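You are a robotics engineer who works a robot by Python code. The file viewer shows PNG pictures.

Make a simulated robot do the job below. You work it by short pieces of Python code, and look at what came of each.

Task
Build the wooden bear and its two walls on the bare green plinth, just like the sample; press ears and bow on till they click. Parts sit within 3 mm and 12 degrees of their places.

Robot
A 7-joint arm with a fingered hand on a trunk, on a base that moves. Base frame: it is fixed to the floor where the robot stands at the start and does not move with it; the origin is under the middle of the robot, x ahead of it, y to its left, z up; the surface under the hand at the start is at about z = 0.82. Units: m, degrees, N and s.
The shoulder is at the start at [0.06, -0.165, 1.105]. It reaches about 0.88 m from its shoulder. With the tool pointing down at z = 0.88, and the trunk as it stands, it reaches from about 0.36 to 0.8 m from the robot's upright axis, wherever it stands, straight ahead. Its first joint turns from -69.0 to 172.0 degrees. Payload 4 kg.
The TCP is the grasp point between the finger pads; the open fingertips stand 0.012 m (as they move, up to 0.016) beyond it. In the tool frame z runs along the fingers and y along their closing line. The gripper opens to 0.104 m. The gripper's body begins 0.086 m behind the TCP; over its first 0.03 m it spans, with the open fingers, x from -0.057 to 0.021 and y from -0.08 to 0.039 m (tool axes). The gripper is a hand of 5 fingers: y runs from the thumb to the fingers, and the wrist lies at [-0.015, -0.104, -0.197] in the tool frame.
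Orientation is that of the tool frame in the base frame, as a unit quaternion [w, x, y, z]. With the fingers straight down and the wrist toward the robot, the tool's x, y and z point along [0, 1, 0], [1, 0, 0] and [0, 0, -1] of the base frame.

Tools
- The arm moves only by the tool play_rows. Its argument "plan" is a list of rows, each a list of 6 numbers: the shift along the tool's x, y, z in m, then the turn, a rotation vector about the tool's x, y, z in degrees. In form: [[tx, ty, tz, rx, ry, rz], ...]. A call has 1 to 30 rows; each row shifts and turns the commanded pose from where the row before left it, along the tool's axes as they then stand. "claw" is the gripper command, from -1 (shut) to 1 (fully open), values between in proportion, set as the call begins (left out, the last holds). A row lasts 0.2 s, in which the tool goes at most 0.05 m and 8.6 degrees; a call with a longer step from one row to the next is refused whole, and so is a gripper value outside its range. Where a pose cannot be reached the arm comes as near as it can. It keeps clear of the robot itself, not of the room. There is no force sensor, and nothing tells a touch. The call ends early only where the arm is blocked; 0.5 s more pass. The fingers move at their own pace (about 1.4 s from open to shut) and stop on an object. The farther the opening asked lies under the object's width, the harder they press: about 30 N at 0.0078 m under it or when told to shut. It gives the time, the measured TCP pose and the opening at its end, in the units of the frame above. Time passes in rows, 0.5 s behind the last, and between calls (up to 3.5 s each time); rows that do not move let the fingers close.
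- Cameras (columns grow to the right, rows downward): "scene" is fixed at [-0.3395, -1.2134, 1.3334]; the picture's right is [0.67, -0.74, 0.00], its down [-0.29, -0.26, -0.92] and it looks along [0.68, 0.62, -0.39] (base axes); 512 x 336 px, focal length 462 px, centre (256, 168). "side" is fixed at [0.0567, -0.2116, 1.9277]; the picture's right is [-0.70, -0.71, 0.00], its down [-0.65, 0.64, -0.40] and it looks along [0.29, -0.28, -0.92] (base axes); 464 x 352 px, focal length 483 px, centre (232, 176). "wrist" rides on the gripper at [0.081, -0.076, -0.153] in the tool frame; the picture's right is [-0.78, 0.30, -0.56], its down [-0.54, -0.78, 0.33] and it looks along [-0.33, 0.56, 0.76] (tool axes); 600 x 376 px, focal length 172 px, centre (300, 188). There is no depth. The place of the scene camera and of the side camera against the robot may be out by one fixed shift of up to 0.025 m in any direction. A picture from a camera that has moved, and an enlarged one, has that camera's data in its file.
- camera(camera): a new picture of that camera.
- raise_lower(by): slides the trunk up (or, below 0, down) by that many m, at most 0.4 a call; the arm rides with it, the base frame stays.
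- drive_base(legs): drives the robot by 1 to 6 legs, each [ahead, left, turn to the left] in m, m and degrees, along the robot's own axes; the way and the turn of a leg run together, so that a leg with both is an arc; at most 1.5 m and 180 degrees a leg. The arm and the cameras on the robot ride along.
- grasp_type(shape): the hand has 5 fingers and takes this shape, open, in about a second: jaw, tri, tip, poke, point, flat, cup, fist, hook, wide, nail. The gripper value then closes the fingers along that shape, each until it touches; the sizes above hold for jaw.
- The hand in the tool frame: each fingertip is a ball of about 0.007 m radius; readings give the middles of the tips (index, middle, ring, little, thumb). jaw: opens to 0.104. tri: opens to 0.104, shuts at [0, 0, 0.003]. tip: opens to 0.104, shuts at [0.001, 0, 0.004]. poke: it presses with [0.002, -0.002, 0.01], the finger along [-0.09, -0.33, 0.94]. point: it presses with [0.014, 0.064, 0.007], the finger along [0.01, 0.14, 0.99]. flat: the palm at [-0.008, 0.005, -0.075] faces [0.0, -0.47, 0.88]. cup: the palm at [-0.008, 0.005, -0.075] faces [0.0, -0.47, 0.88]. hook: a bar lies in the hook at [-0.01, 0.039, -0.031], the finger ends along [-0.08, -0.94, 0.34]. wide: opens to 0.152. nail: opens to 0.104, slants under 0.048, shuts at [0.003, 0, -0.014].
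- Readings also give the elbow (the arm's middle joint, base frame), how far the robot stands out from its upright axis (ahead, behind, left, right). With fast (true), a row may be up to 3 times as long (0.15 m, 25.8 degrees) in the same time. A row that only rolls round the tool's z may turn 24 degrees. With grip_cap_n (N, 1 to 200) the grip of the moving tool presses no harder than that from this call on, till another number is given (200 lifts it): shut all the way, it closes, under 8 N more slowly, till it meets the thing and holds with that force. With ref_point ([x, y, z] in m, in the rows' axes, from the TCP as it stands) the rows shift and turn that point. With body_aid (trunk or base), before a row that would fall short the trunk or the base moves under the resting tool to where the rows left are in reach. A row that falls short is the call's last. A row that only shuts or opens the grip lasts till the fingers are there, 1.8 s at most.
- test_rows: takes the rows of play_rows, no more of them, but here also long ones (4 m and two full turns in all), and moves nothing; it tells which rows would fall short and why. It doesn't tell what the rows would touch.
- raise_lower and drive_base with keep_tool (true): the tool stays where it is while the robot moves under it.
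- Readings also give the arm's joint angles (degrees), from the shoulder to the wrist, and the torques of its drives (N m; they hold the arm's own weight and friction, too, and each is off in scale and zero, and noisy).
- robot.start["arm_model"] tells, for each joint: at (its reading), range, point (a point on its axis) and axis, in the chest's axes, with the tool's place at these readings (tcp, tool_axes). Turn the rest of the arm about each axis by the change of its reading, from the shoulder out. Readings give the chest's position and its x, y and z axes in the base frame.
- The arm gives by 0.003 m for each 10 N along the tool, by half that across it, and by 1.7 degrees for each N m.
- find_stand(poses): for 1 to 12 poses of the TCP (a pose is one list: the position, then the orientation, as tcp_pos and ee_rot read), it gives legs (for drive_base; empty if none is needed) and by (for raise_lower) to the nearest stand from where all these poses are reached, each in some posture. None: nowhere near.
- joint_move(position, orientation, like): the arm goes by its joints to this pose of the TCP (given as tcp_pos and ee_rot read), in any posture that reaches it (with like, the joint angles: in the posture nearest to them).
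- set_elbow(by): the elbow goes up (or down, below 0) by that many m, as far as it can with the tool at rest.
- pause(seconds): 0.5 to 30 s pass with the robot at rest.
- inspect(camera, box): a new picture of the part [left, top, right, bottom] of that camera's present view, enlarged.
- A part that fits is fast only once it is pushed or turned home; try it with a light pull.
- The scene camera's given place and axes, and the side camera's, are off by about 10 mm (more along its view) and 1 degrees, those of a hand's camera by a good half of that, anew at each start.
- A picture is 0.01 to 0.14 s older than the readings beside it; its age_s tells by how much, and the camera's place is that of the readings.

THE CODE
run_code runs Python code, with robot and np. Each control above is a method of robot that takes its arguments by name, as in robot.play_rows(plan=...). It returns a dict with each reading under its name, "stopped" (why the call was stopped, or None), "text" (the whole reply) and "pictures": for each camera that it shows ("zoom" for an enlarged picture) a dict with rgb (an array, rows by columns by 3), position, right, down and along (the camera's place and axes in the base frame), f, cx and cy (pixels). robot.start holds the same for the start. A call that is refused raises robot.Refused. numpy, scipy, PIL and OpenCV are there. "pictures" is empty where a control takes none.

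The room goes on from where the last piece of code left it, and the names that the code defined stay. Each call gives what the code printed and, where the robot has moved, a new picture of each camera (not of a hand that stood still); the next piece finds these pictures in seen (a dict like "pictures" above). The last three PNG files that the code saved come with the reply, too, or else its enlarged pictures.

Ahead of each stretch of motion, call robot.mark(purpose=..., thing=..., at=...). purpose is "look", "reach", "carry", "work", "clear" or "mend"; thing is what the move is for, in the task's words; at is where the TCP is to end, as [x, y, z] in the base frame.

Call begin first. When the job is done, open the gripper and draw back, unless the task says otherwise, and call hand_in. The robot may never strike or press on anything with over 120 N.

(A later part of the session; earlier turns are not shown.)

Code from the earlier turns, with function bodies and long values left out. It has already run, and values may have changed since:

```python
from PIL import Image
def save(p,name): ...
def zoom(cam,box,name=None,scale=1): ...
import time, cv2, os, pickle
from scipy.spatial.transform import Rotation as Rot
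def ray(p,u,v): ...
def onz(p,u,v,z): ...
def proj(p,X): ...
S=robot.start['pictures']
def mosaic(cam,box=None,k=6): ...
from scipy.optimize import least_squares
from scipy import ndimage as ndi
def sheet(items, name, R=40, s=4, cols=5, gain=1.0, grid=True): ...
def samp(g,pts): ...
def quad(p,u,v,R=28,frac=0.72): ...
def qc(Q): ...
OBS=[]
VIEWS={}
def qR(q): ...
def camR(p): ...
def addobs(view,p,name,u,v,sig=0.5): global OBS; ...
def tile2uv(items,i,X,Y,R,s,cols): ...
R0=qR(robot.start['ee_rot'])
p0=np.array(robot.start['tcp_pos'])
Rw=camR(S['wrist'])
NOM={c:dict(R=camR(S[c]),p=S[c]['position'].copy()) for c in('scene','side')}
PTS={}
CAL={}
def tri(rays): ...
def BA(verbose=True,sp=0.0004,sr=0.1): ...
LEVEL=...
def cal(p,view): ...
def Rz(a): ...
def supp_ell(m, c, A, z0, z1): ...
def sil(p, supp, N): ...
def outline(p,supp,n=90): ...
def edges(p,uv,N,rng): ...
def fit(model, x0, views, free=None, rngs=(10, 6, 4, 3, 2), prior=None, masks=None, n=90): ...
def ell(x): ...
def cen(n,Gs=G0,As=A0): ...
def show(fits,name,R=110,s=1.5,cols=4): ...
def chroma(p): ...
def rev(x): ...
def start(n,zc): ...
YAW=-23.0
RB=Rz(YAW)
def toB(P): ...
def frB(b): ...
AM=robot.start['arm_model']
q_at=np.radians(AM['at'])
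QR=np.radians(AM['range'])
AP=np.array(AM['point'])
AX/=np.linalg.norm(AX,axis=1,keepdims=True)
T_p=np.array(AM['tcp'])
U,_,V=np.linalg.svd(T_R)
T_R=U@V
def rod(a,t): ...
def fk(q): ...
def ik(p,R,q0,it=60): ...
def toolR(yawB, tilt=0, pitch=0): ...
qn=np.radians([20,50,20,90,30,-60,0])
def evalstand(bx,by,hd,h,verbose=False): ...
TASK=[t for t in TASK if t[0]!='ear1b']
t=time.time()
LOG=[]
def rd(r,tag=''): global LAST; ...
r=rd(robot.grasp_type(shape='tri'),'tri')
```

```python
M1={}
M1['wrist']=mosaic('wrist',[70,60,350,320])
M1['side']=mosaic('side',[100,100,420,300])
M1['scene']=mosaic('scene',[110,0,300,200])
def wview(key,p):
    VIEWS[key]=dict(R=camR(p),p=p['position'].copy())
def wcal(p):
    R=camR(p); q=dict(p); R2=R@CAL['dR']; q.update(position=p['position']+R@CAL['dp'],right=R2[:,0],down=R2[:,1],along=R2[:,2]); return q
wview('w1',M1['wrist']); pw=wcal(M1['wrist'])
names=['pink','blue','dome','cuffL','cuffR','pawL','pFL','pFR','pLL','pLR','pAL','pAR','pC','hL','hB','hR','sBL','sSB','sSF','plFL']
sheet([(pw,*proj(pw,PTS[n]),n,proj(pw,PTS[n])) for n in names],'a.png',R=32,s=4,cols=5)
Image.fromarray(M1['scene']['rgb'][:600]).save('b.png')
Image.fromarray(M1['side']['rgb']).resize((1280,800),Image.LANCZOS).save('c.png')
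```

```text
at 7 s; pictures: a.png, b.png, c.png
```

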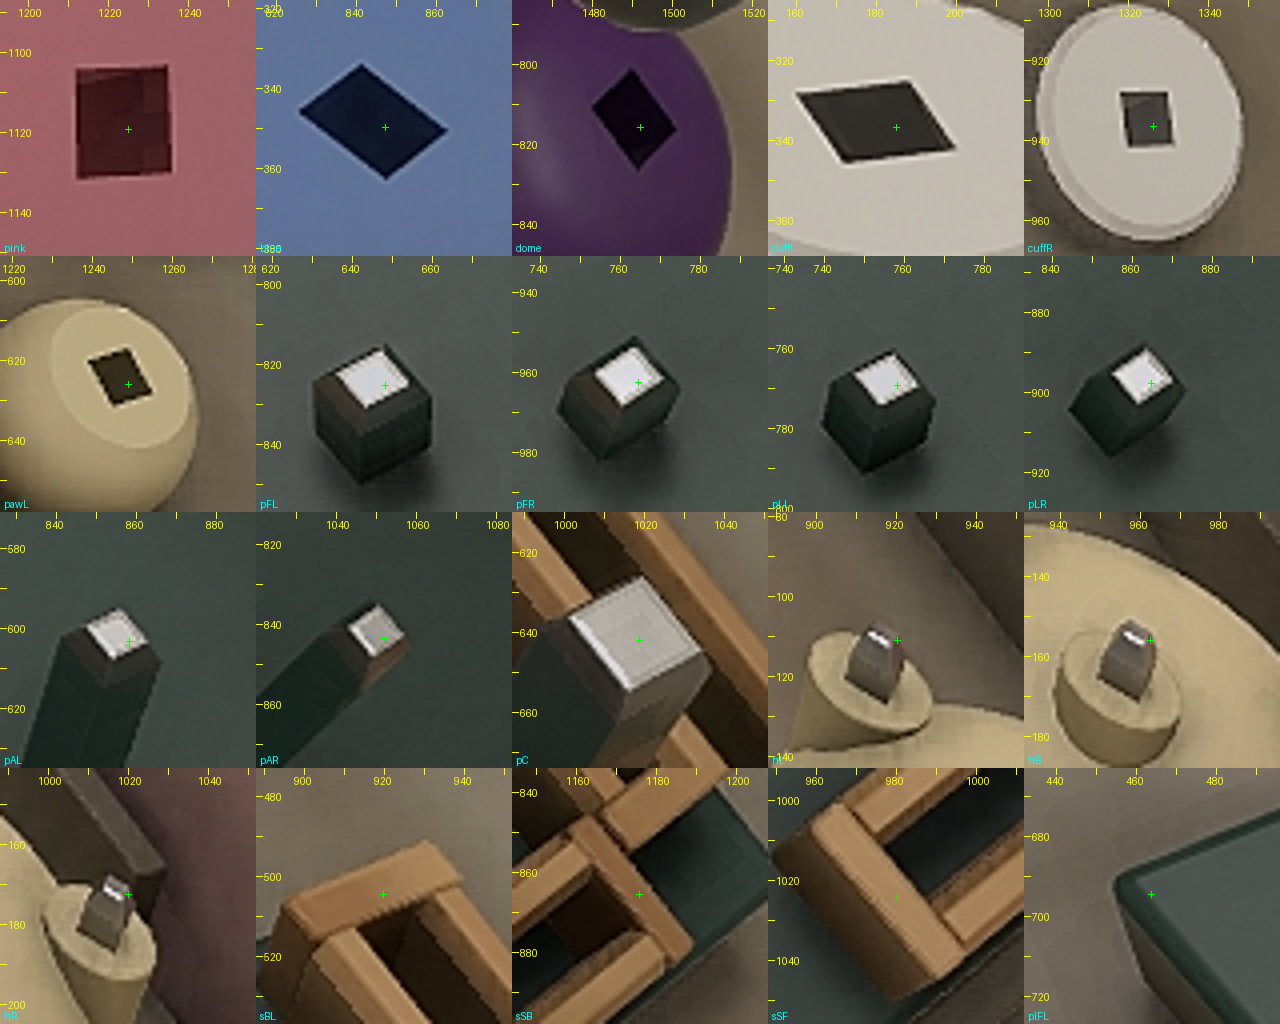

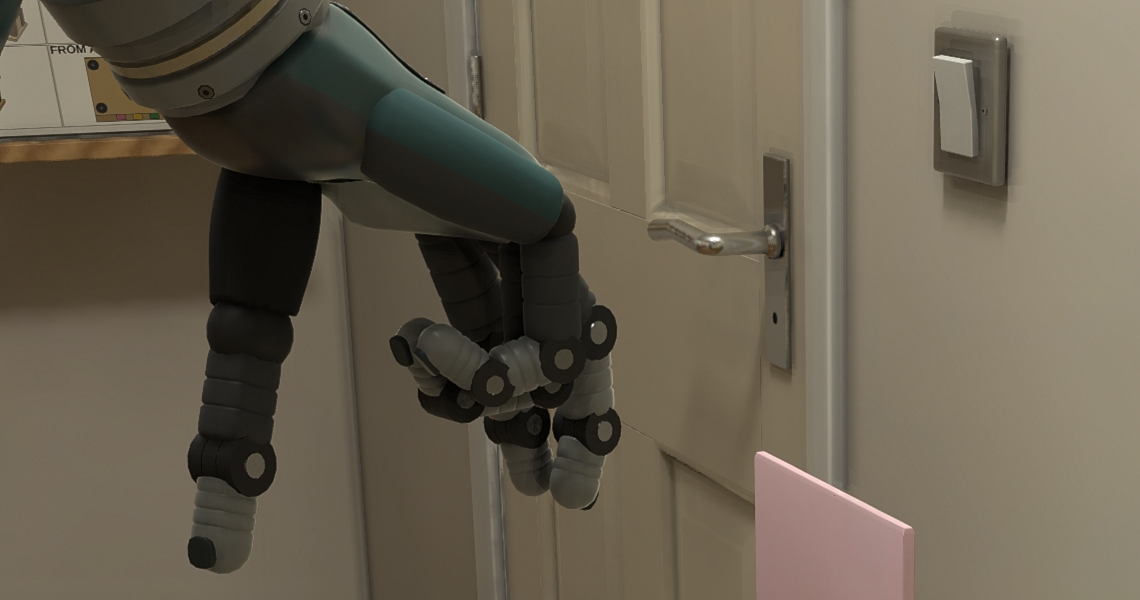

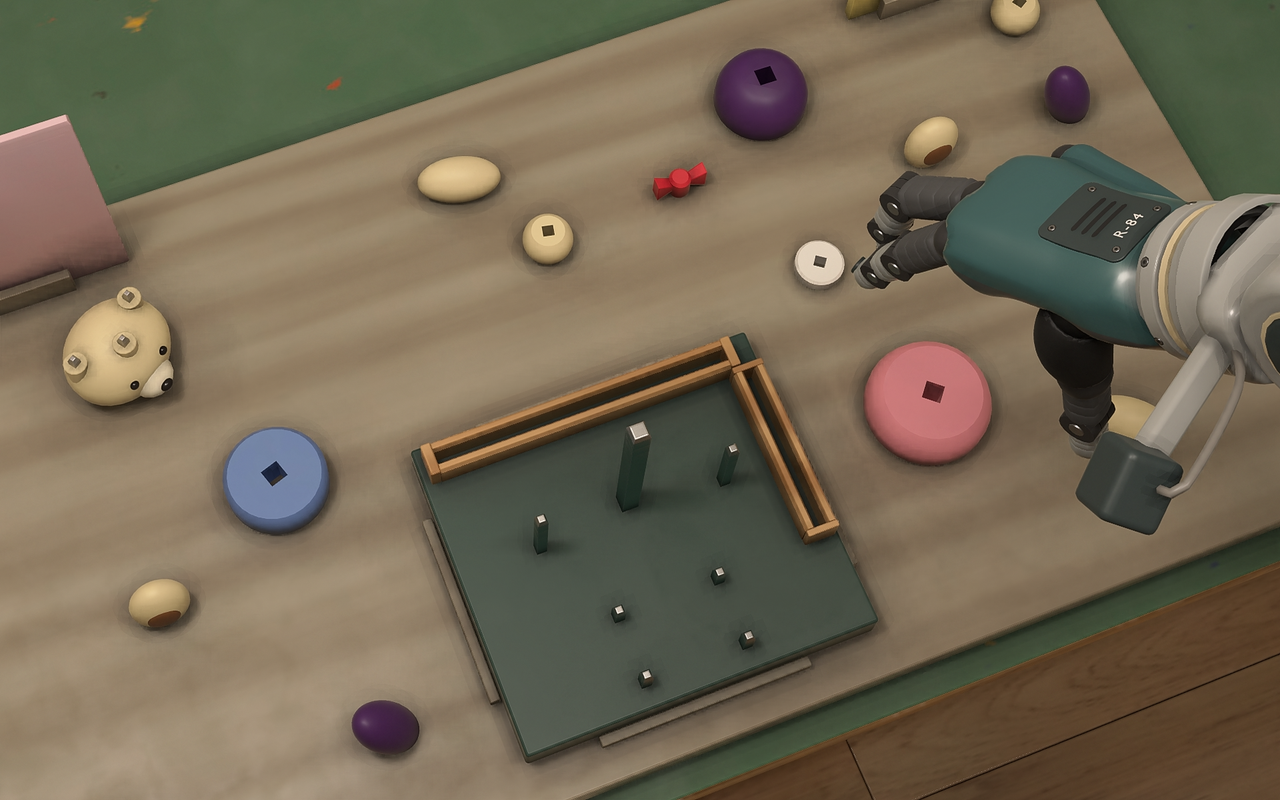

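```python
R1=qR(LAST['ee_rot']); p1=np.array(LAST['tcp_pos'])
print(R1.T@camR(M1['wrist']), R1.T@(M1['wrist']['position']-p1))
HOLES=['pink','blue','dome','collar','cuffL','cuffR','pawL','pawR']; PEGS=['pFL','pFR','pLL','pLR','pAL','pAR','pC']
def inv(p):
    q=dict(p); q['rgb']=255-p['rgb']; return q
def findq(p,n,uv=None):
    u,v=proj(p,PTS[n]) if uv is None else uv
    dist=(PTS[n]-p['position'])@p['along']; sz={'pC':7.5}.get(n,3.7 if n in PEGS else (11 if n in HOLES[:4] else 7))*1e-3*p['f']/dist
    R=int(sz*1.5+8); H,W=p['rgb'].shape[:2]
    if not(R<u<W-R and R<v<H-R): return None
    g=p['rgb'][int(v)-R:int(v)+R,int(u)-R:int(u)+R].astype(float).mean(2)
    if n in PEGS: g=255-g
    gs=ndi.gaussian_filter(g,sz/4); k=int(max(sz*0.6,4)); w=gs[R-k:R+k,R-k:R+k]; j,i=np.unravel_index(w.argmin(),w.shape)
    u,v=int(u)-k+i,int(v)-k+j
    sub={'rgb':np.pad(p['rgb'],((R,R),(R,R),(0,0)),mode='edge')[v:v+2*R+1,u:u+2*R+1]}
    if n in PEGS: sub=inv(sub)
    Q=quad(sub,R,R,R=R,frac=0.55 if n in PEGS else 0.72)+[u-R,v-R]
    X=np.array([onz(p,*q,PTS[n][2]) for q in Q]); L=np.linalg.norm(np.roll(X,-1,0)-X,axis=1)*1e3
    return Q,L
def detect(p,view,names,show_=None,add=True):
    it=[];out={}
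    for n in names:
        try: o=findq(p,n)
        except Exception as e: o=None
        if o is None: continue
        Q,L=o; ok=L.std()/L.mean()<0.06 and 0.75<L.mean()/({'pC':7.5}.get(n,3.7 if n in PEGS else (11 if n in HOLES[:4] else 7)))<1.2
        it.append((p,*qc(Q),n+(' ok %.1f'%L.mean() if ok else ' NO'),Q))
        if ok:
            out[n]=qc(Q)
            if add: addobs(view,p,n,*qc(Q),0.5)
    if show_ and it: sheet(it,show_,R=40,s=2.5,cols=6)
    return out
print(detect(pw,'w1',HOLES+PEGS,'a.png').keys())
print(detect(cal(M1['side'],'side'),'side',[n for n in HOLES+PEGS if n!='collar'],'b.png').keys())
BA()
print('pC',toB(PTS['pAL']),toB(PTS['pAR']))
def sph(x): return lambda m:np.array(x[:3])*1e-3+m/np.linalg.norm(m,axis=1,keepdims=True)*x[3]*1e-3
A1={'scene':cal(M1['scene'],'scene'),'side':cal(M1['side'],'side'),'wrist':cal(M1['wrist'],'w1')}
tips=np.array(LAST['fingertips'])@R1.T+p1
show([(c+str(i),A1[c],sph(np.r_[tips[i]*1e3,7])) for c in A1 for i in(0,1,4)],'c.png',R=90,s=2,cols=3)
```

```text
[[-0.77729401 -0.53290296 -0.33440762]
 [ 0.29477629 -0.77806456  0.55472739]
 [-0.55580659  0.33261084  0.76187208]] [ 0.0816529  -0.07695669 -0.15317595]
dict_keys(['pink', 'blue', 'dome', 'cuffL', 'cuffR', 'pawL', 'pFL', 'pFR', 'pLL', 'pLR', 'pAL', 'pAR', 'pC'])
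dict_keys(['pink', 'blue', 'dome', 'cuffR', 'pawL', 'pFL', 'pFR', 'pLL', 'pLR', 'pAL', 'pAR', 'pC'])
rms 0.22 bad []
handeye deg [ 0.15 -0.17  0.8 ] [0.13 0.11 0.15] mm [ 0.8 -1.  -1.5] [5.7 5.7 5.8]
fixed [-0.64 -0.19 -0.17] [-0.2  0.9 -4.3] [ 0.18  0.24 -0.37] [-0.6 -2.7 -3.5] [ -1.3  -2.7 -13.3]
w0 [ 0.03 -0.02 -0.04] [-0.01  0.03  0.06]
w1 [-0.02  0.01  0.06] [ 0.01 -0.03 -0.05]
pink [ 0.1775 -0.674   0.8654] [5.8 5.7 6. ]
blue [ 0.4068 -0.3663  0.8624] [5.8 5.8 6. ]
dome [ 0.3883 -0.7558  0.8714] [5.8 5.8 6. ]
collar [ 0.1592 -0.8013  0.8484] [5.8 5.8 6. ]
cuffL [ 0.2592 -0.2224  0.8484] [5.8 5.8 6. ]
cuffR [ 0.2833 -0.6962  0.8484] [5.8 5.8 6. ]
pawR [ 0.3159 -0.9182  0.8614] [5.9 5.9 6. ]
pawL [ 0.4087 -0.5871  0.8614] [5.8 5.8 6. ]
pFL [ 0.176  -0.4333  0.8784] [5.8 5.7 5.9]
pFR [ 0.1524 -0.4886  0.8784] [5.8 5.7 5.9]
pLL [ 0.2119 -0.4486  0.8755] [5.8 5.7 5.9]
pLR [ 0.1883 -0.5039  0.8755] [5.8 5.7 5.9]
pAL [ 0.27   -0.4451  0.9155] [5.8 5.7 5.9]
pAR [ 0.226  -0.5483  0.9155] [5.7 5.7 5.9]
pC [ 0.2554 -0.4998  0.9775] [5.7 5.7 5.9]
pw1 [ 0.6505 -0.2358  1.0137] [6.  5.9 5.9]
pw2 [ 0.5823 -0.3965  1.0137] [5.9 5.8 5.9]
yw1 [ 0.3916 -0.8434  1.0137] [5.8 5.9 5.9]
yw2 [ 0.354  -0.9318  1.0137] [5.9 5.9 5.9]
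plFL [ 0.1924 -0.3606  0.8587] [5.8 5.7 6.1]
eyeL [ 0.4996 -0.3424  0.8725] [5.9 5.8 6. ]
eyeR [ 0.5051 -0.3681  0.8725] [5.9 5.8 6. ]
hL [ 0.5271 -0.3249  0.8952] [5.9 5.8 6. ]
hB [ 0.5156 -0.3524  0.8995] [5.9 5.8 6. ]
hR [ 0.5374 -0.3728  0.8951] [5.9 5.8 6. ]
sBL [ 0.3471 -0.4329  0.878 ] [5.8 5.7 6. ]
sSB [ 0.2615 -0.6037  0.878 ] [5.8 5.7 6. ]
sSF [ 0.1654 -0.5628  0.878 ] [5.8 5.7 5.9]
pC [-7.95316814 56.09369883 56.83435521] [ -8.11456    -56.1251495   56.83107375]
at 7 s; pictures: a.png, b.png, c.png
```

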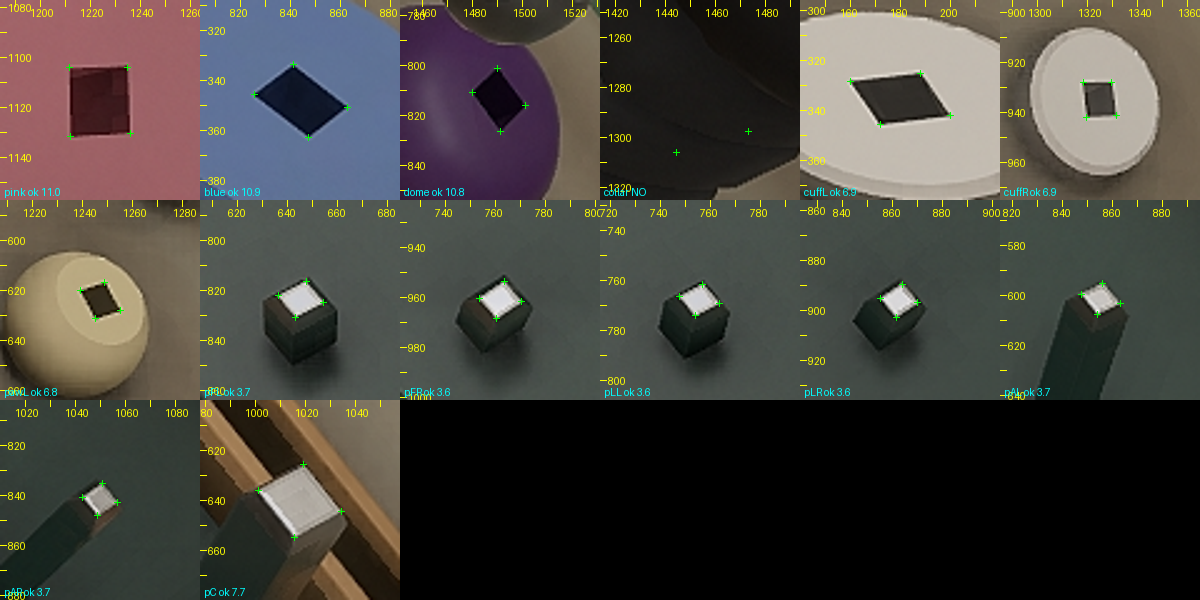

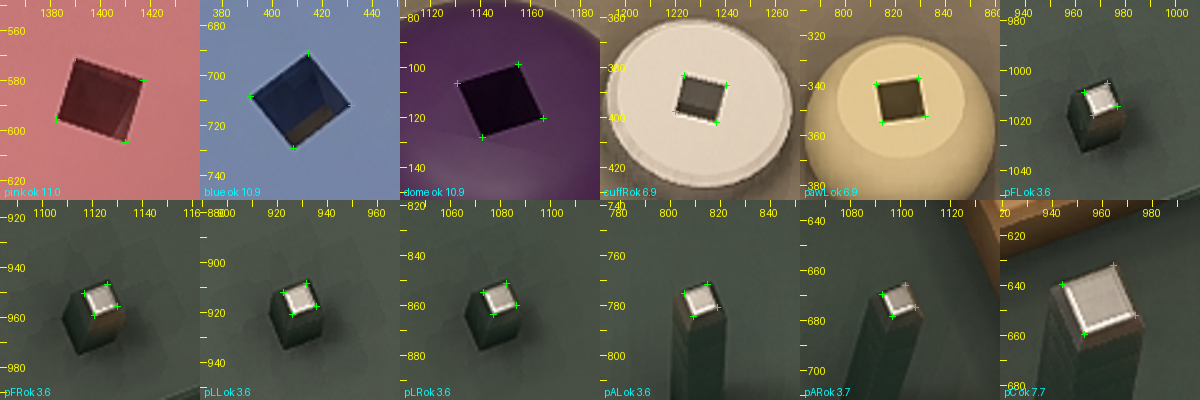

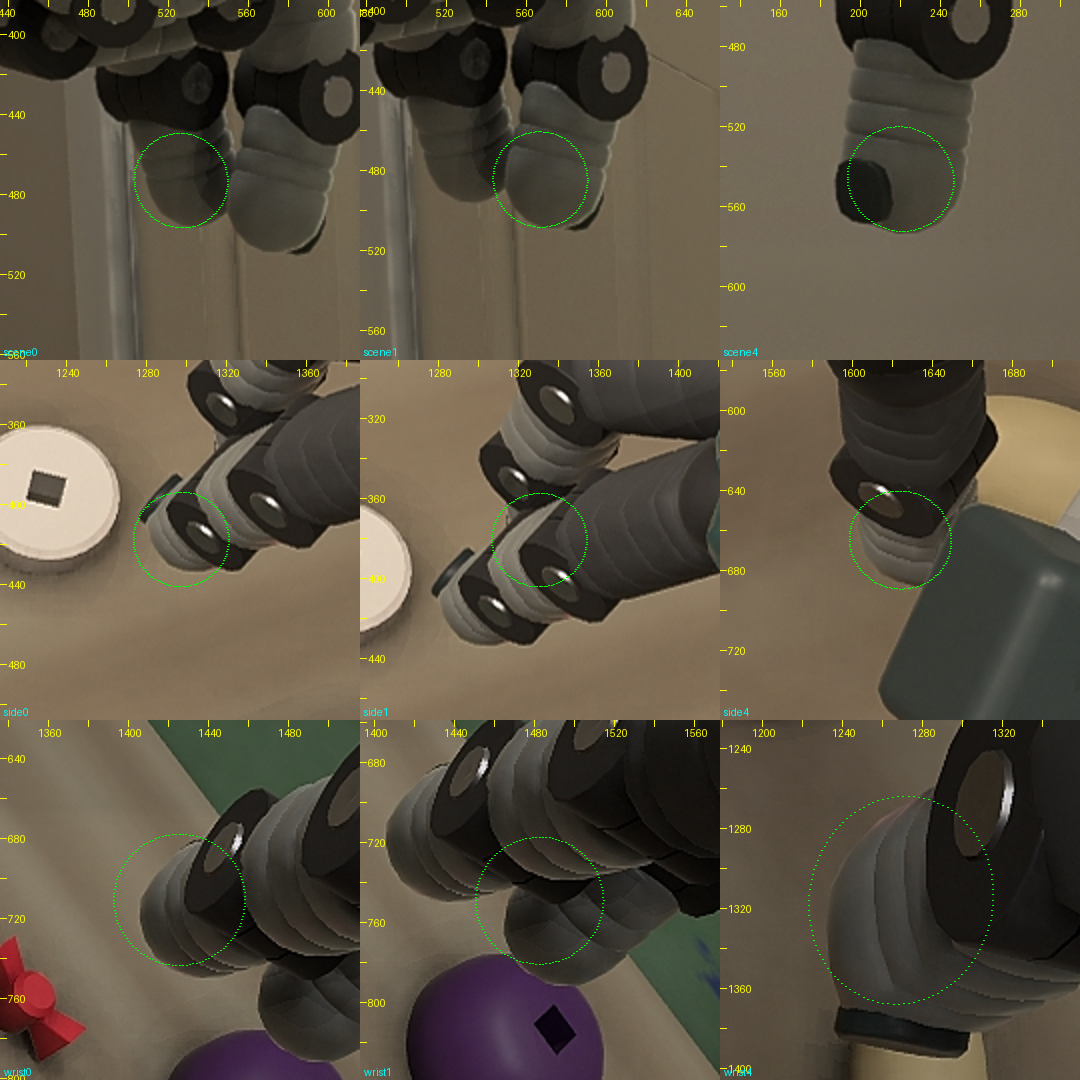

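```python
def arcmask(a0,a1):
    return lambda uv,N:((np.degrees(np.arctan2(N[:,1],N[:,0]))-a0)%360)<=(a1-a0)%360
TF={};fits=[]
for i,ms in [(0,dict(scene=(75,190),wrist=(80,200),side=(80,175))),(1,dict(scene=(85,190),wrist=(20,200))),(4,dict(scene=(-10,100),wrist=(150,215),side=(90,170)))]:
    x,info=fit(sph,np.r_[tips[i]*1e3+[0,-1.5,0],7.3],[A1[c] for c in ms],[0,1,2,3],rngs=(14,10,6,4,2),masks=[arcmask(*v) for v in ms.values()],prior=[5,5,5,.2])
    TF[i]=x; print(i,(x[:3]-tips[i]*1e3).round(2),x[3].round(2),info); fits+=[(c+str(i),A1[c],sph(x)) for c in A1]
show(fits,'c.png',R=90,s=2,cols=3)
```

```text
0 [-0.09 -2.99  0.57] 6.79 {'rms': np.float64(0.2549050590577024), 'inl': np.float64(0.9770114942528736), 'sd': array([0.06006798, 0.05158427, 0.09724699, 0.0709504 ]), 'n': 87}
1 [-0.13 -3.61  1.04] 7.51 {'rms': np.float64(0.35395423281953714), 'inl': np.float64(0.8904109589041096), 'sd': array([0.11811456, 0.05160002, 0.06830674, 0.08284999]), 'n': 73}
4 [-1.05 -2.33  1.17] 7.74 {'rms': np.float64(0.4254362722223768), 'inl': np.float64(0.9428571428571428), 'sd': array([0.08674479, 0.05796281, 0.14253262, 0.09462323]), 'n': 70}
at 7 s; pictures: c.png
```

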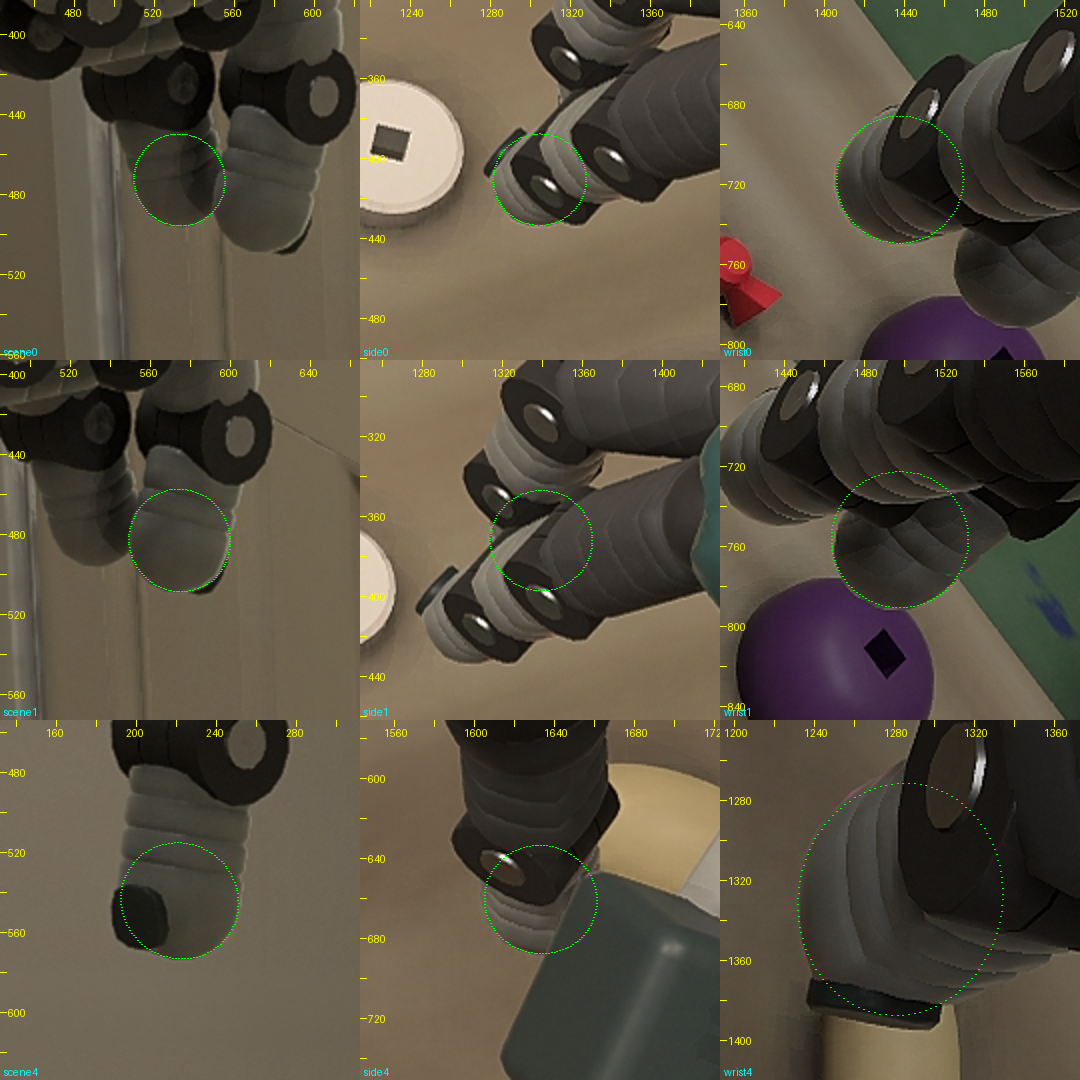

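```python
off=np.mean([TF[i][:3]*1e-3-tips[i] for i in TF],0); print(off)
def hpt(p,u,v,xt):
    o=R1.T@(p['position']-p1-off); d=R1.T@ray(p,u,v); return ((o+d*(xt-o[0])/d[0])*1e3).round(0)
for n,u,v,xt in [('litPIP',563,358,-.048),('litDIP',493,383,-.046),('litDIPlow',490,406,-.04),('ringPIP',552,387,-.035),('ringDIP',465,402,-.034),('ringDIPlow',460,422,-.027),('ringlow',550,409,-.028),('midPIP',598,332,-.018),('midDIP',602,431,-.017),('idxDIP',533,425,0),('thIP',254,466,-.009),('palm1',345,218,.01),('palm2',400,232,.01),('palm3',325,190,.01),('thenar',320,250,0),('thenar2',300,310,0),('thenarback',212,250,0),('litMCP',560,215,-.043)]:
    print(n,hpt(A1['scene'],u,v,xt))
te=R1.T@(CAL['C']['w1'][1]-(p1+off)); print('te',te)
Rn=(Rot.from_matrix([R0.T@Rw,R1.T@camR(M1['wrist'])]).mean()).as_matrix()
TN=[R0.T@(S['wrist']['position']-p0),R1.T@(M1['wrist']['position']-p1)]
print('cam nominal-based true offset', R1.T@(M1['wrist']['position']-p1))
```

```text
[-0.0004258  -0.00297333  0.00092917]
litPIP [-48.  22. -43.]
litDIP [-46.  -1. -39.]
litDIPlow [-40.   2. -31.]
ringPIP [-35.  29. -32.]
ringDIP [-34.  -1. -32.]
ringDIPlow [-27.   2. -25.]
ringlow [-28.  35. -24.]
midPIP [-18.  63. -41.]
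midDIP [-17.  64. -12.]
idxDIP [  0.  52. -13.]
thIP [ -9. -54. -19.]
palm1 [ 10.  -4. -77.]
palm2 [ 10.  15. -71.]
palm3 [ 10. -10. -85.]
thenar [  0. -20. -71.]
thenar2 [  0. -28. -56.]
thenarback [  0. -55. -75.]
litMCP [-43.  28. -79.]
te [ 0.08501826 -0.07632073 -0.15414832]
cam nominal-based true offset [ 0.0816529  -0.07695669 -0.15317595]
at 7 s; pictures: none, as the robot has not moved
```

```python
# hand-eye prior from the fingertips
tn=np.array([0.0813,-0.0767,-0.1527])
dp_prior=Rn.T@(te-R1.T@(M1['wrist']['position']-p1)) 
dp_prior=Rn.T@(te-tn); print(dp_prior)
TOOL={'w0':(R0,p0),'w1':(R1,p1)}; WPIC={'w0':(Rw,S['wrist']['position'].copy()),'w1':(camR(M1['wrist']),M1['wrist']['position'].copy())}
def setview(k):
    # mean of the reading and the picture's own pose
    R,p=TOOL[k]; Rc,pc=WPIC[k]
    VIEWS[k]=dict(R=Rot.from_matrix([R@Rn,Rc]).mean().as_matrix(),p=(p+R@tn+pc)/2)
for k in TOOL: setview(k)
def BA(verbose=False,sp=0.0005,sr=0.12):
    from collections import Counter
    cnt=Counter(o[1] for o in OBS); names=[n for n in cnt if cnt[n]>=2]
    obs=[o for o in OBS if cnt[o[1]]>=2]
    wv=[v for v in VIEWS if any(o[0]==v for o in obs)]
    def cams(x):
        C={}
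        for i,c in enumerate(('scene','side')):
            C[c]=(NOM[c]['R']@Rot.from_rotvec(x[6*i:6*i+3]).as_matrix(),NOM[c]['p']+x[6*i+3:6*i+6]+x[18:21])
        dR=Rot.from_rotvec(x[12:15]).as_matrix()
        E=x[21:21+6*len(wv)].reshape(-1,6); ER=Rot.from_rotvec(E[:,:3]).as_matrix()
        for j,v in enumerate(wv):
            R=VIEWS[v]['R']; C[v]=(R@ER[j]@dR,VIEWS[v]['p']+R@(x[15:18]+dp_prior)+E[j,3:])
        return C
    n0=21+6*len(wv)
    x0=np.zeros(n0); x0[:21]=CAL.get('x',np.zeros(21)); C=cams(x0)
    X0=np.array([tri([(C[o[0]][1],C[o[0]][0]@np.array([o[2],o[3],1])) for o in obs if o[1]==n]) for n in names])
    ii=np.array([names.index(o[1]) for o in obs]); uv=np.array([o[2:4] for o in obs]); sg=np.array([o[4] for o in obs])
    d=np.radians
    pri=np.r_[[d(1)]*3,[.012]*3,[d(1)]*3,[.012]*3,[d(.6)]*3,[.0004]*3,[.015]*3,([d(sr)]*3+[sp]*3)*len(wv)]
    lv=[(names.index(a),names.index(b)) for a,b in LEVEL if a in names and b in names]
    def res(x,raw=False):
        C=cams(x); X=x[n0:].reshape(-1,3)
        Rs=np.array([C[o[0]][0] for o in obs]); ps=np.array([C[o[0]][1] for o in obs])
        Y=np.einsum('nij,ni->nj',Rs,X[ii]-ps); r=(Y[:,:2]/Y[:,2:]-uv)/sg[:,None]
        if raw: return r
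        return np.r_[r.ravel(),x[:n0]/pri,[(X[a,2]-X[b,2])/0.0001 for a,b in lv]]
    s=least_squares(res,np.r_[x0,X0.ravel()],loss='soft_l1',f_scale=2,x_scale='jac')
    x=s.x; CAL['x']=x[:21].copy(); CAL['C']=cams(x); CAL['dR']=Rot.from_rotvec(x[12:15]).as_matrix(); CAL['dp']=x[15:18]+dp_prior
    sd=np.sqrt(np.diag(np.linalg.inv(s.jac.T@s.jac)))
    for i,n in enumerate(names): PTS[n]=x[n0+3*i:n0+3*i+3].copy()
    r=res(x,True)
    print('rms',np.sqrt((r**2).mean()).round(2),'bad',[(o[0],o[1],q.round(1).tolist()) for o,q in zip(obs,r) if np.abs(q).max()>3])
    print('handeye deg',np.degrees(x[12:15]).round(2),np.degrees(sd[12:15]).round(2),'mm',(x[15:18]*1e3).round(2),(sd[15:18]*1e3).round(2),'pC',PTS['pC'].round(4),'plinth z',PTS['plFL'][2].round(4))
    if verbose:
        for j,v in enumerate(wv): print(v,np.degrees(x[21+6*j:24+6*j]).round(2),(x[24+6*j:27+6*j]*1e3).round(2))
    global YAW,RB
    dd=sum(PTS[a]-PTS[b] for a,b in[('pAL','pAR'),('pFL','pFR'),('pLL','pLR'),('pw1','pw2')]); d2=PTS['pC']-(PTS['pFL']+PTS['pFR'])/2
    YAW=(np.degrees(np.arctan2(dd[1],dd[0]))-90)*.7+.3*np.degrees(np.arctan2(d2[1],d2[0])); RB=Rz(YAW)
CAL['x'][15:18]=0
BA(True); print(YAW)
for n in PTS: print(n,toB(PTS[n]).round(2).tolist(),end='; ')
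print()
from scipy.spatial.transform import Slerp
def rowsfor(start,wps,acc=0.45,wmax=38.):
    # wps: dicts p,R,v (m/s limit on the way to it), r (blend radius at it)
    P=[start[0]]+[np.asarray(w['p'],float) for w in wps]; Rs=[start[1]]
    for w in wps: Rs.append(w.get('R',Rs[-1]))
    Rs=Rot.from_matrix(Rs); n=len(wps)
    L=np.array([max(np.linalg.norm(P[i+1]-P[i]),0.002*np.degrees((Rs[i].inv()*Rs[i+1]).magnitude()),1e-6) for i in range(n)]); Sx=np.r_[0,np.cumsum(L)]
    s=np.linspace(0,Sx[-1],1500); sl=Slerp(Sx,Rs)
    lin=lambda s:np.stack([np.interp(s,Sx,[p[k] for p in P]) for k in range(3)],-1)
    X=lin(s); Q=sl(s).as_quat()
    for i in range(1,n):
        r=min(wps[i-1].get('r',0.03),L[i-1]*(.5 if i>1 else .9),L[i]*(.5 if i<n-1 else .9))
        m=np.abs(s-Sx[i])<r
        if m.any():
            t=((s[m]-Sx[i]+r)/(2*r))[:,None]; a,b,c=lin(Sx[i]-r),P[i],lin(Sx[i]+r)
            X[m]=(1-t)**2*a+2*t*(1-t)*b+t*t*c
            va,vc=[(Rs[i].inv()*sl([Sx[i]+k*r])).as_rotvec()[0] for k in(-1,1)]
            Q[m]=(Rs[i]*Rot.from_rotvec((1-t)**2*va+t*t*vc)).as_quat()
    Q=Rot.from_quat(Q); dx=np.linalg.norm(np.diff(X,axis=0),axis=1); da=np.degrees((Q[:-1].inv()*Q[1:]).magnitude())
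    ds=np.maximum(np.maximum(dx,da*0.23/wmax),1e-9); seg=np.clip(np.searchsorted(Sx,s[1:])-1,0,n-1)
    vl=np.minimum(0.23,np.array([wps[k].get('v',0.23) for k in seg])*ds/np.maximum(dx,1e-9)); v=np.r_[0,np.minimum(vl[:-1],vl[1:]),0]
    for i in range(1,len(v)): v[i]=min(v[i],np.sqrt(v[i-1]**2+2*acc*ds[i-1]))
    for i in range(len(v)-2,-1,-1): v[i]=min(v[i],np.sqrt(v[i+1]**2+2*acc*ds[i]))
    T=np.r_[0,np.cumsum(2*ds/(v[:-1]+v[1:]))]; N=max(1,int(np.ceil(T[-1]/0.2-0.05)))
    idx=np.interp(np.linspace(0,T[-1],N+1),T,np.arange(len(T)))
    XX=np.stack([np.interp(idx,np.arange(len(T)),X[:,k]) for k in range(3)],-1); RR=Slerp(np.arange(len(T)),Q)(idx).as_matrix()
    rows=[np.r_[RR[i].T@(XX[i+1]-XX[i]),np.degrees(Rot.from_matrix(RR[i].T@RR[i+1]).as_rotvec())].round(6).tolist() for i in range(N)]
    return rows,XX,RR
CMD=[p1.copy(),R1.copy()]
def go(wps,claw=None,cap=None,test=False,tag='',pre=0,post=0,**kw):
    global CMD,PIC
    rows,XX,RR=rowsfor(CMD,wps); rows=[[0.]*6]*pre+rows+[[0.]*6]*post
    if test:
        r=robot.test_rows(plan=rows); print(len(rows),'rows:',r['text']); return r
    a=dict(plan=rows,**kw)
    if claw is not None: a['claw']=float(claw)
    if cap is not None: a['grip_cap_n']=cap
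    r=robot.play_rows(**a); CMD=[XX[-1],RR[-1]]; rd(r,tag+' (%d rows)'%len(rows)); err(r); return r
def err(r):
    print('   read-cmd mm(B)',((np.array(r['tcp_pos'])-CMD[0])@RB*1e3).round(1),'deg(B)',(np.degrees(Rot.from_matrix(qR(r['ee_rot'])@CMD[1].T).as_rotvec())@RB).round(2))
    extra=[l for l in r['text'].split('\n') if l.split(':')[0] not in r]
    if extra: print('   ',extra)
def clawfor(w,W=102.): return float(np.clip(2*w/W-1,-1,1))
pinkB=toB(PTS['pink']); ZBB=toB(PTS['cuffL'])[2]-10.2; print('board',ZBB)
Rg=toolR(7,20); tipT=np.array([0,0,0.004])
pg=frB([pinkB[0],pinkB[1],ZBB+14.5])-Rg@tipT
go([dict(p=pg+[0,0,0.09],R=Rg),dict(p=pg+[0,0,0.04])],test=True)
Rp=toolR(48,20); pp=frB([0,0,14.5])-Rp@tipT
go([dict(p=pg+[0,0,0.09],R=Rg),dict(p=pg),dict(p=pg+[0,0,0.15]),dict(p=pp+[0,0,0.14],R=Rp),dict(p=pp)],test=True)
```

```text
[-0.00197108 -0.00276043 -0.00213584]
rms 0.22 bad []
handeye deg [ 0.19 -0.17  0.78] [0.15 0.13 0.17] mm [ 0.   -0.   -0.01] [0.4 0.4 0.4] pC [ 0.2561 -0.4965  0.977 ] plinth z 0.858
w0 [ 0.03 -0.01 -0.05] [-0.    0.04 -0.18]
w1 [-0.03  0.    0.08] [ 0.   -0.04  0.19]
-23.03418759304197
pink [-3.45, -190.92, 6.76]; blue [87.1, 182.32, 3.72]; dome [222.71, -183.6, 12.75]; collar [29.63, -315.32, -10.29]; cuffL [-105.27, 256.99, -10.27]; cuffR [102.73, -169.82, -10.27]; pawR [219.75, -361.5, 2.71]; pawL [175.43, -20.25, 2.71]; pFL [-99.23, 30.11, 19.76]; pFR [-99.25, -30.02, 19.76]; pLL [-60.16, 30.1, 16.8]; pLR [-60.21, -30.06, 16.79]; pAL [-7.99, 56.15, 56.89]; pAR [-8.03, -56.15, 56.89]; pC [0.0, 0.0, 118.96]; pw1 [260.33, 398.03, 155.16]; pw2 [260.51, 223.35, 155.16]; yw1 [260.08, -263.01, 155.16]; yw2 [260.16, -359.12, 155.16]; plFL [-112.62, 103.43, 0.0]; eyeL [163.15, 240.73, 13.9]; eyeR [178.27, 219.25, 13.9]; hL [181.59, 267.64, 36.61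]; hB [181.84, 237.77, 40.9]; hR [209.89, 227.57, 36.54]; sBL [58.2, 97.53, 19.3]; sSB [46.32, -93.23, 19.37]; sSF [-58.15, -93.28, 19.34]; 
board -20.472152475382046
9 rows: every row is in reach
fingertips at the last pose, as now bent (base frame): [[0.235, -0.678, 0.897], [0.232, -0.693, 0.89], [0.158, -0.707, 0.935], [0.154, -0.718, 0.936], [0.121, -0.653, 0.895]]
20 rows: every row is in reach
fingertips at the last pose, as now bent (base frame): [[0.306, -0.463, 0.878], [0.313, -0.477, 0.871], [0.267, -0.536, 0.916], [0.271, -0.547, 0.917], [0.203, -0.52, 0.876]]
at 7 s; pictures: scene, wrist, side
```

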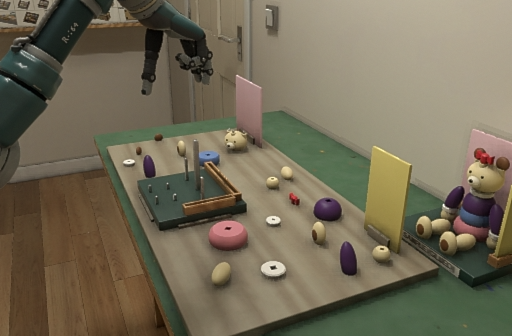

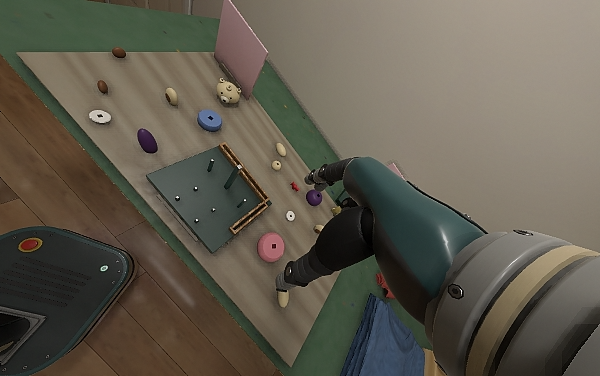

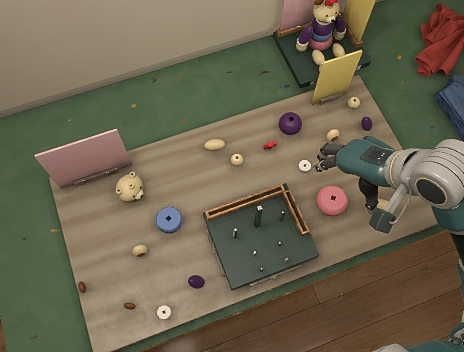

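```python
robot.mark(purpose='reach',thing='pink ring of the body',at=pg.tolist())
r=go([dict(p=pg+[0,0,0.09],R=Rg),dict(p=pg+[0,0,0.035],v=0.12)],claw=clawfor(88),tag='hover pink')
print(r['fingertips'])
def look(r=None,box=(150,60,450,340),key=None):
    r=r or LAST
    p=mosaic('wrist',box); R=qR(r['ee_rot']); t=np.array(r['tcp_pos'])
    key=key or 'w%d'%len(TOOL); TOOL[key]=(R,t); WPIC[key]=(camR(p),p['position'].copy()); setview(key)
    TN.append(R.T@(p['position']-t))
    V=VIEWS[key]; R2=V['R']@CAL['dR']; p.update(position=V['p']+V['R']@CAL['dp'],right=R2[:,0],down=R2[:,1],along=R2[:,2],key=key)
    return p
def small(p,name,w=1200):
    im=Image.fromarray(p['rgb']); s=min(1,w/im.width,1000/im.height); im.resize((int(im.width*s),int(im.height*s)),Image.LANCZOS).save(name)
W=look(box=(60,20,420,340)); print(TN); small(W,'a.png')
print(detect(W,W['key'],HOLES+PEGS,'b.png').keys())
```

```text
hover pink (9 rows) t 9.8 tcp [0.1786, -0.6716, 0.8918] B [  -2.8 -191.4   33.8] q [-0.103, 0.787, 0.593, 0.138] w 0.0898 stopped None
   j [-20.2, 26.3, 49.4, 94.7, 64.0, -71.8, -20.3] elbowB [-403. -176.  183.] tq [2.33, 13.62, 5.33, 5.74, 0.48, 0.46, -0.08]
   read-cmd mm(B) [0.5 0.9 1. ] deg(B) [-0.16 -0.11  0.01]
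[[0.008, 0.052, 0.004], [-0.0093, 0.0507, 0.0041], [-0.0249, -0.0065, -0.0545], [-0.0358, -0.0083, -0.0616], [0.0007, -0.0531, 0.0032]]
[array([ 0.08121483, -0.07731483, -0.15177608]), array([ 0.0816529 , -0.07695669, -0.15317595]), array([ 0.08058527, -0.07673976, -0.15497336])]
dict_keys(['dome', 'pawL', 'pFR', 'pLL', 'pAR'])
at 10 s; pictures: scene, wrist, side, a.png, b.png
```

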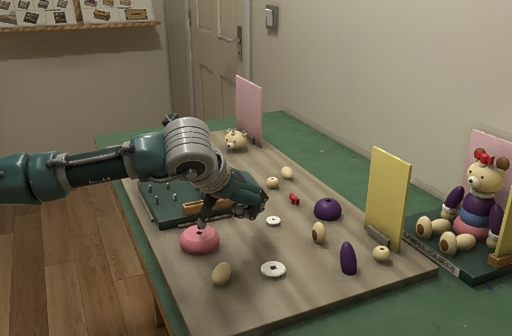

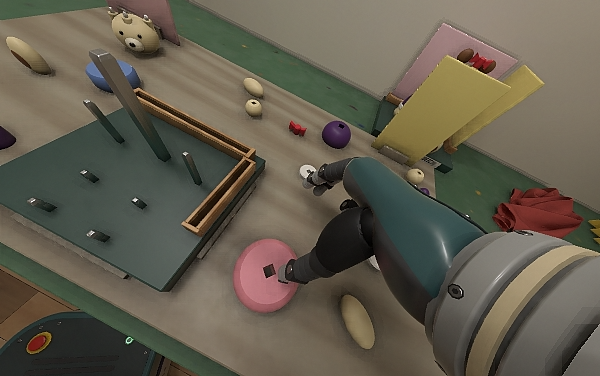

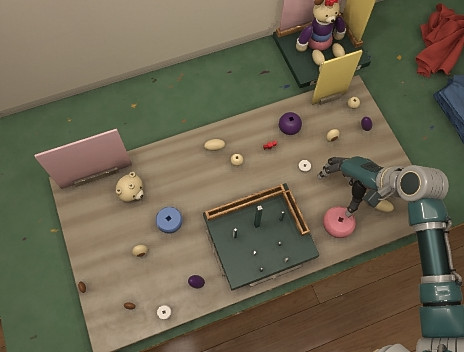

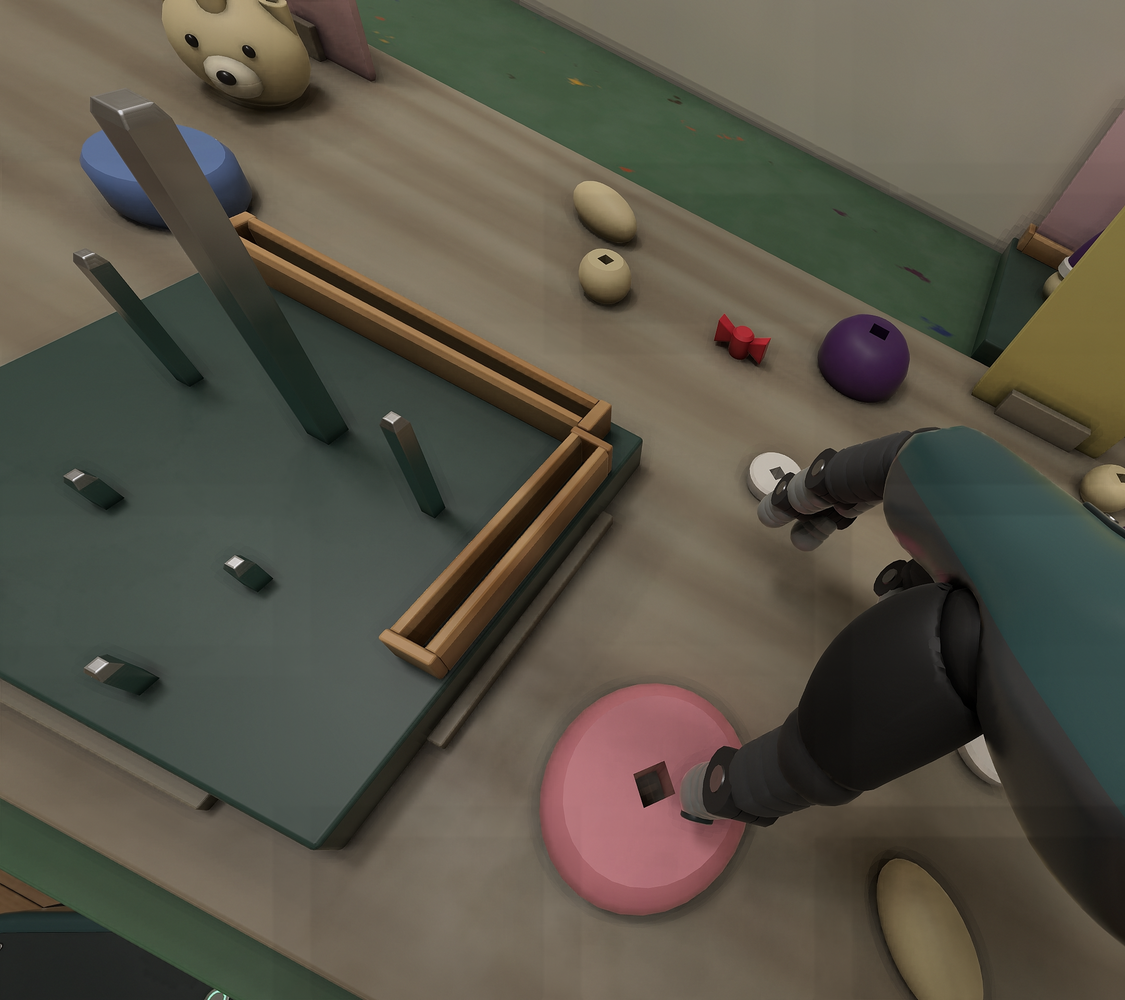

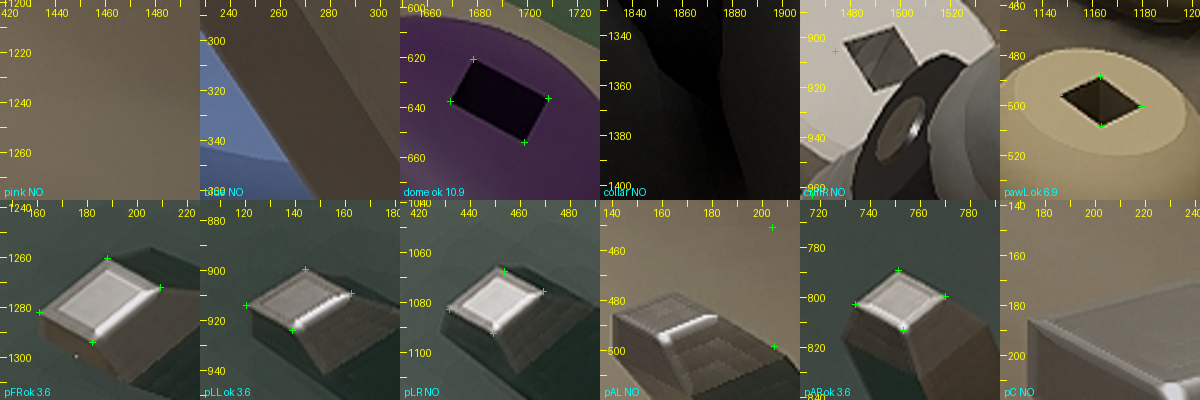

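```python
print(LAST['text'])
def fixed(cam,Pw,half=0.06):
    # sharp picture of a fixed camera round a world point
    p=cal(dict(S[cam]),cam); Pw=np.atleast_2d(Pw); uv=proj(p,Pw); d=((Pw-p['position'])@p['along']).min(); h=half*p['f']/d
    lo,hi=uv.min(0)-h,uv.max(0)+h
    return cal(mosaic(cam,[lo[0],lo[1],hi[0],hi[1]]),cam)
addobs(W['key'],W,'pLR',451,1080,0.8)
BA(True)
Wc=cal(W,W['key'])
Q=quad(Wc,655*1.92,784*1.92,R=75); X=np.array([onz(Wc,*q,PTS['pink'][2]) for q in Q]); E=np.roll(X,-1,0)-X
def qyaw(X):
    E=np.roll(X,-1,0)-X; return ((np.degrees(np.angle(np.sum(np.exp(4j*np.arctan2(E[:,1],E[:,0]))))/4)-YAW+45)%90)-45
print(toB(X.mean(0)),np.linalg.norm(E,axis=1),qyaw(X))
for c in('scene','side'):
    a=S[c]['rgb'].astype(float); b=seen[c]['rgb'].astype(float)
    Image.fromarray((np.abs(a-b)*3).clip(0,255).astype(np.uint8)).resize((a.shape[1]*2,a.shape[0]*2)).save('d_%s.png'%c)
small(fixed('scene',X.mean(0),0.11),'c.png')
```

```text
t: 9.8
tcp_pos: [0.1786, -0.6716, 0.8918]
ee_rot: [-0.103, 0.787, 0.593, 0.138]
width: 0.0898
shape: tri
fingertips: [[0.008, 0.052, 0.004], [-0.0093, 0.0507, 0.0041], [-0.0249, -0.0065, -0.0545], [-0.0358, -0.0083, -0.0616], [0.0007, -0.0531, 0.0032]]
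joint angles: [-20.2, 26.3, 49.4, 94.7, 64.0, -71.8, -20.3]
joint torques: [2.33, 13.62, 5.33, 5.74, 0.48, 0.46, -0.08]
elbow: [-0.1834, -0.5012, 1.0409]
joints allow a turn about the tool's z of: [240.0, -150.0]
trunk travel left (down, up): [-0.82, 0.09]
robot x, y, heading: [-0.1491, -0.1701, 0.0]
stands out: [0.395, 0.24, 0.24, 0.604]
chest position: [-0.1508, -0.1773, 1.3246]
chest axes: [[1.0, 0.0032, -0.0003], [-0.0032, 1.0, 0.0037], [0.0003, -0.0037, 1.0]]
rms 0.24 bad []
handeye deg [ 0.23 -0.17  0.74] [0.1  0.11 0.13] mm [0.05 0.05 0.01] [0.4  0.39 0.4 ] pC [ 0.2561 -0.4965  0.9776] plinth z 0.8588
w0 [ 0.03 -0.01 -0.04] [-0.09 -0.07 -0.03]
w1 [-0.02  0.01  0.09] [ 0.16 -0.04  0.28]
w2 [ 0.   -0.   -0.01] [-0.07  0.11 -0.23]
[ -57.39311445 -183.40490217    6.7707751 ] [0.01101918 0.01099272 0.01096349 0.01100062] -41.71835795511886
at 10 s; pictures: d_scene.png, d_side.png, c.png
```

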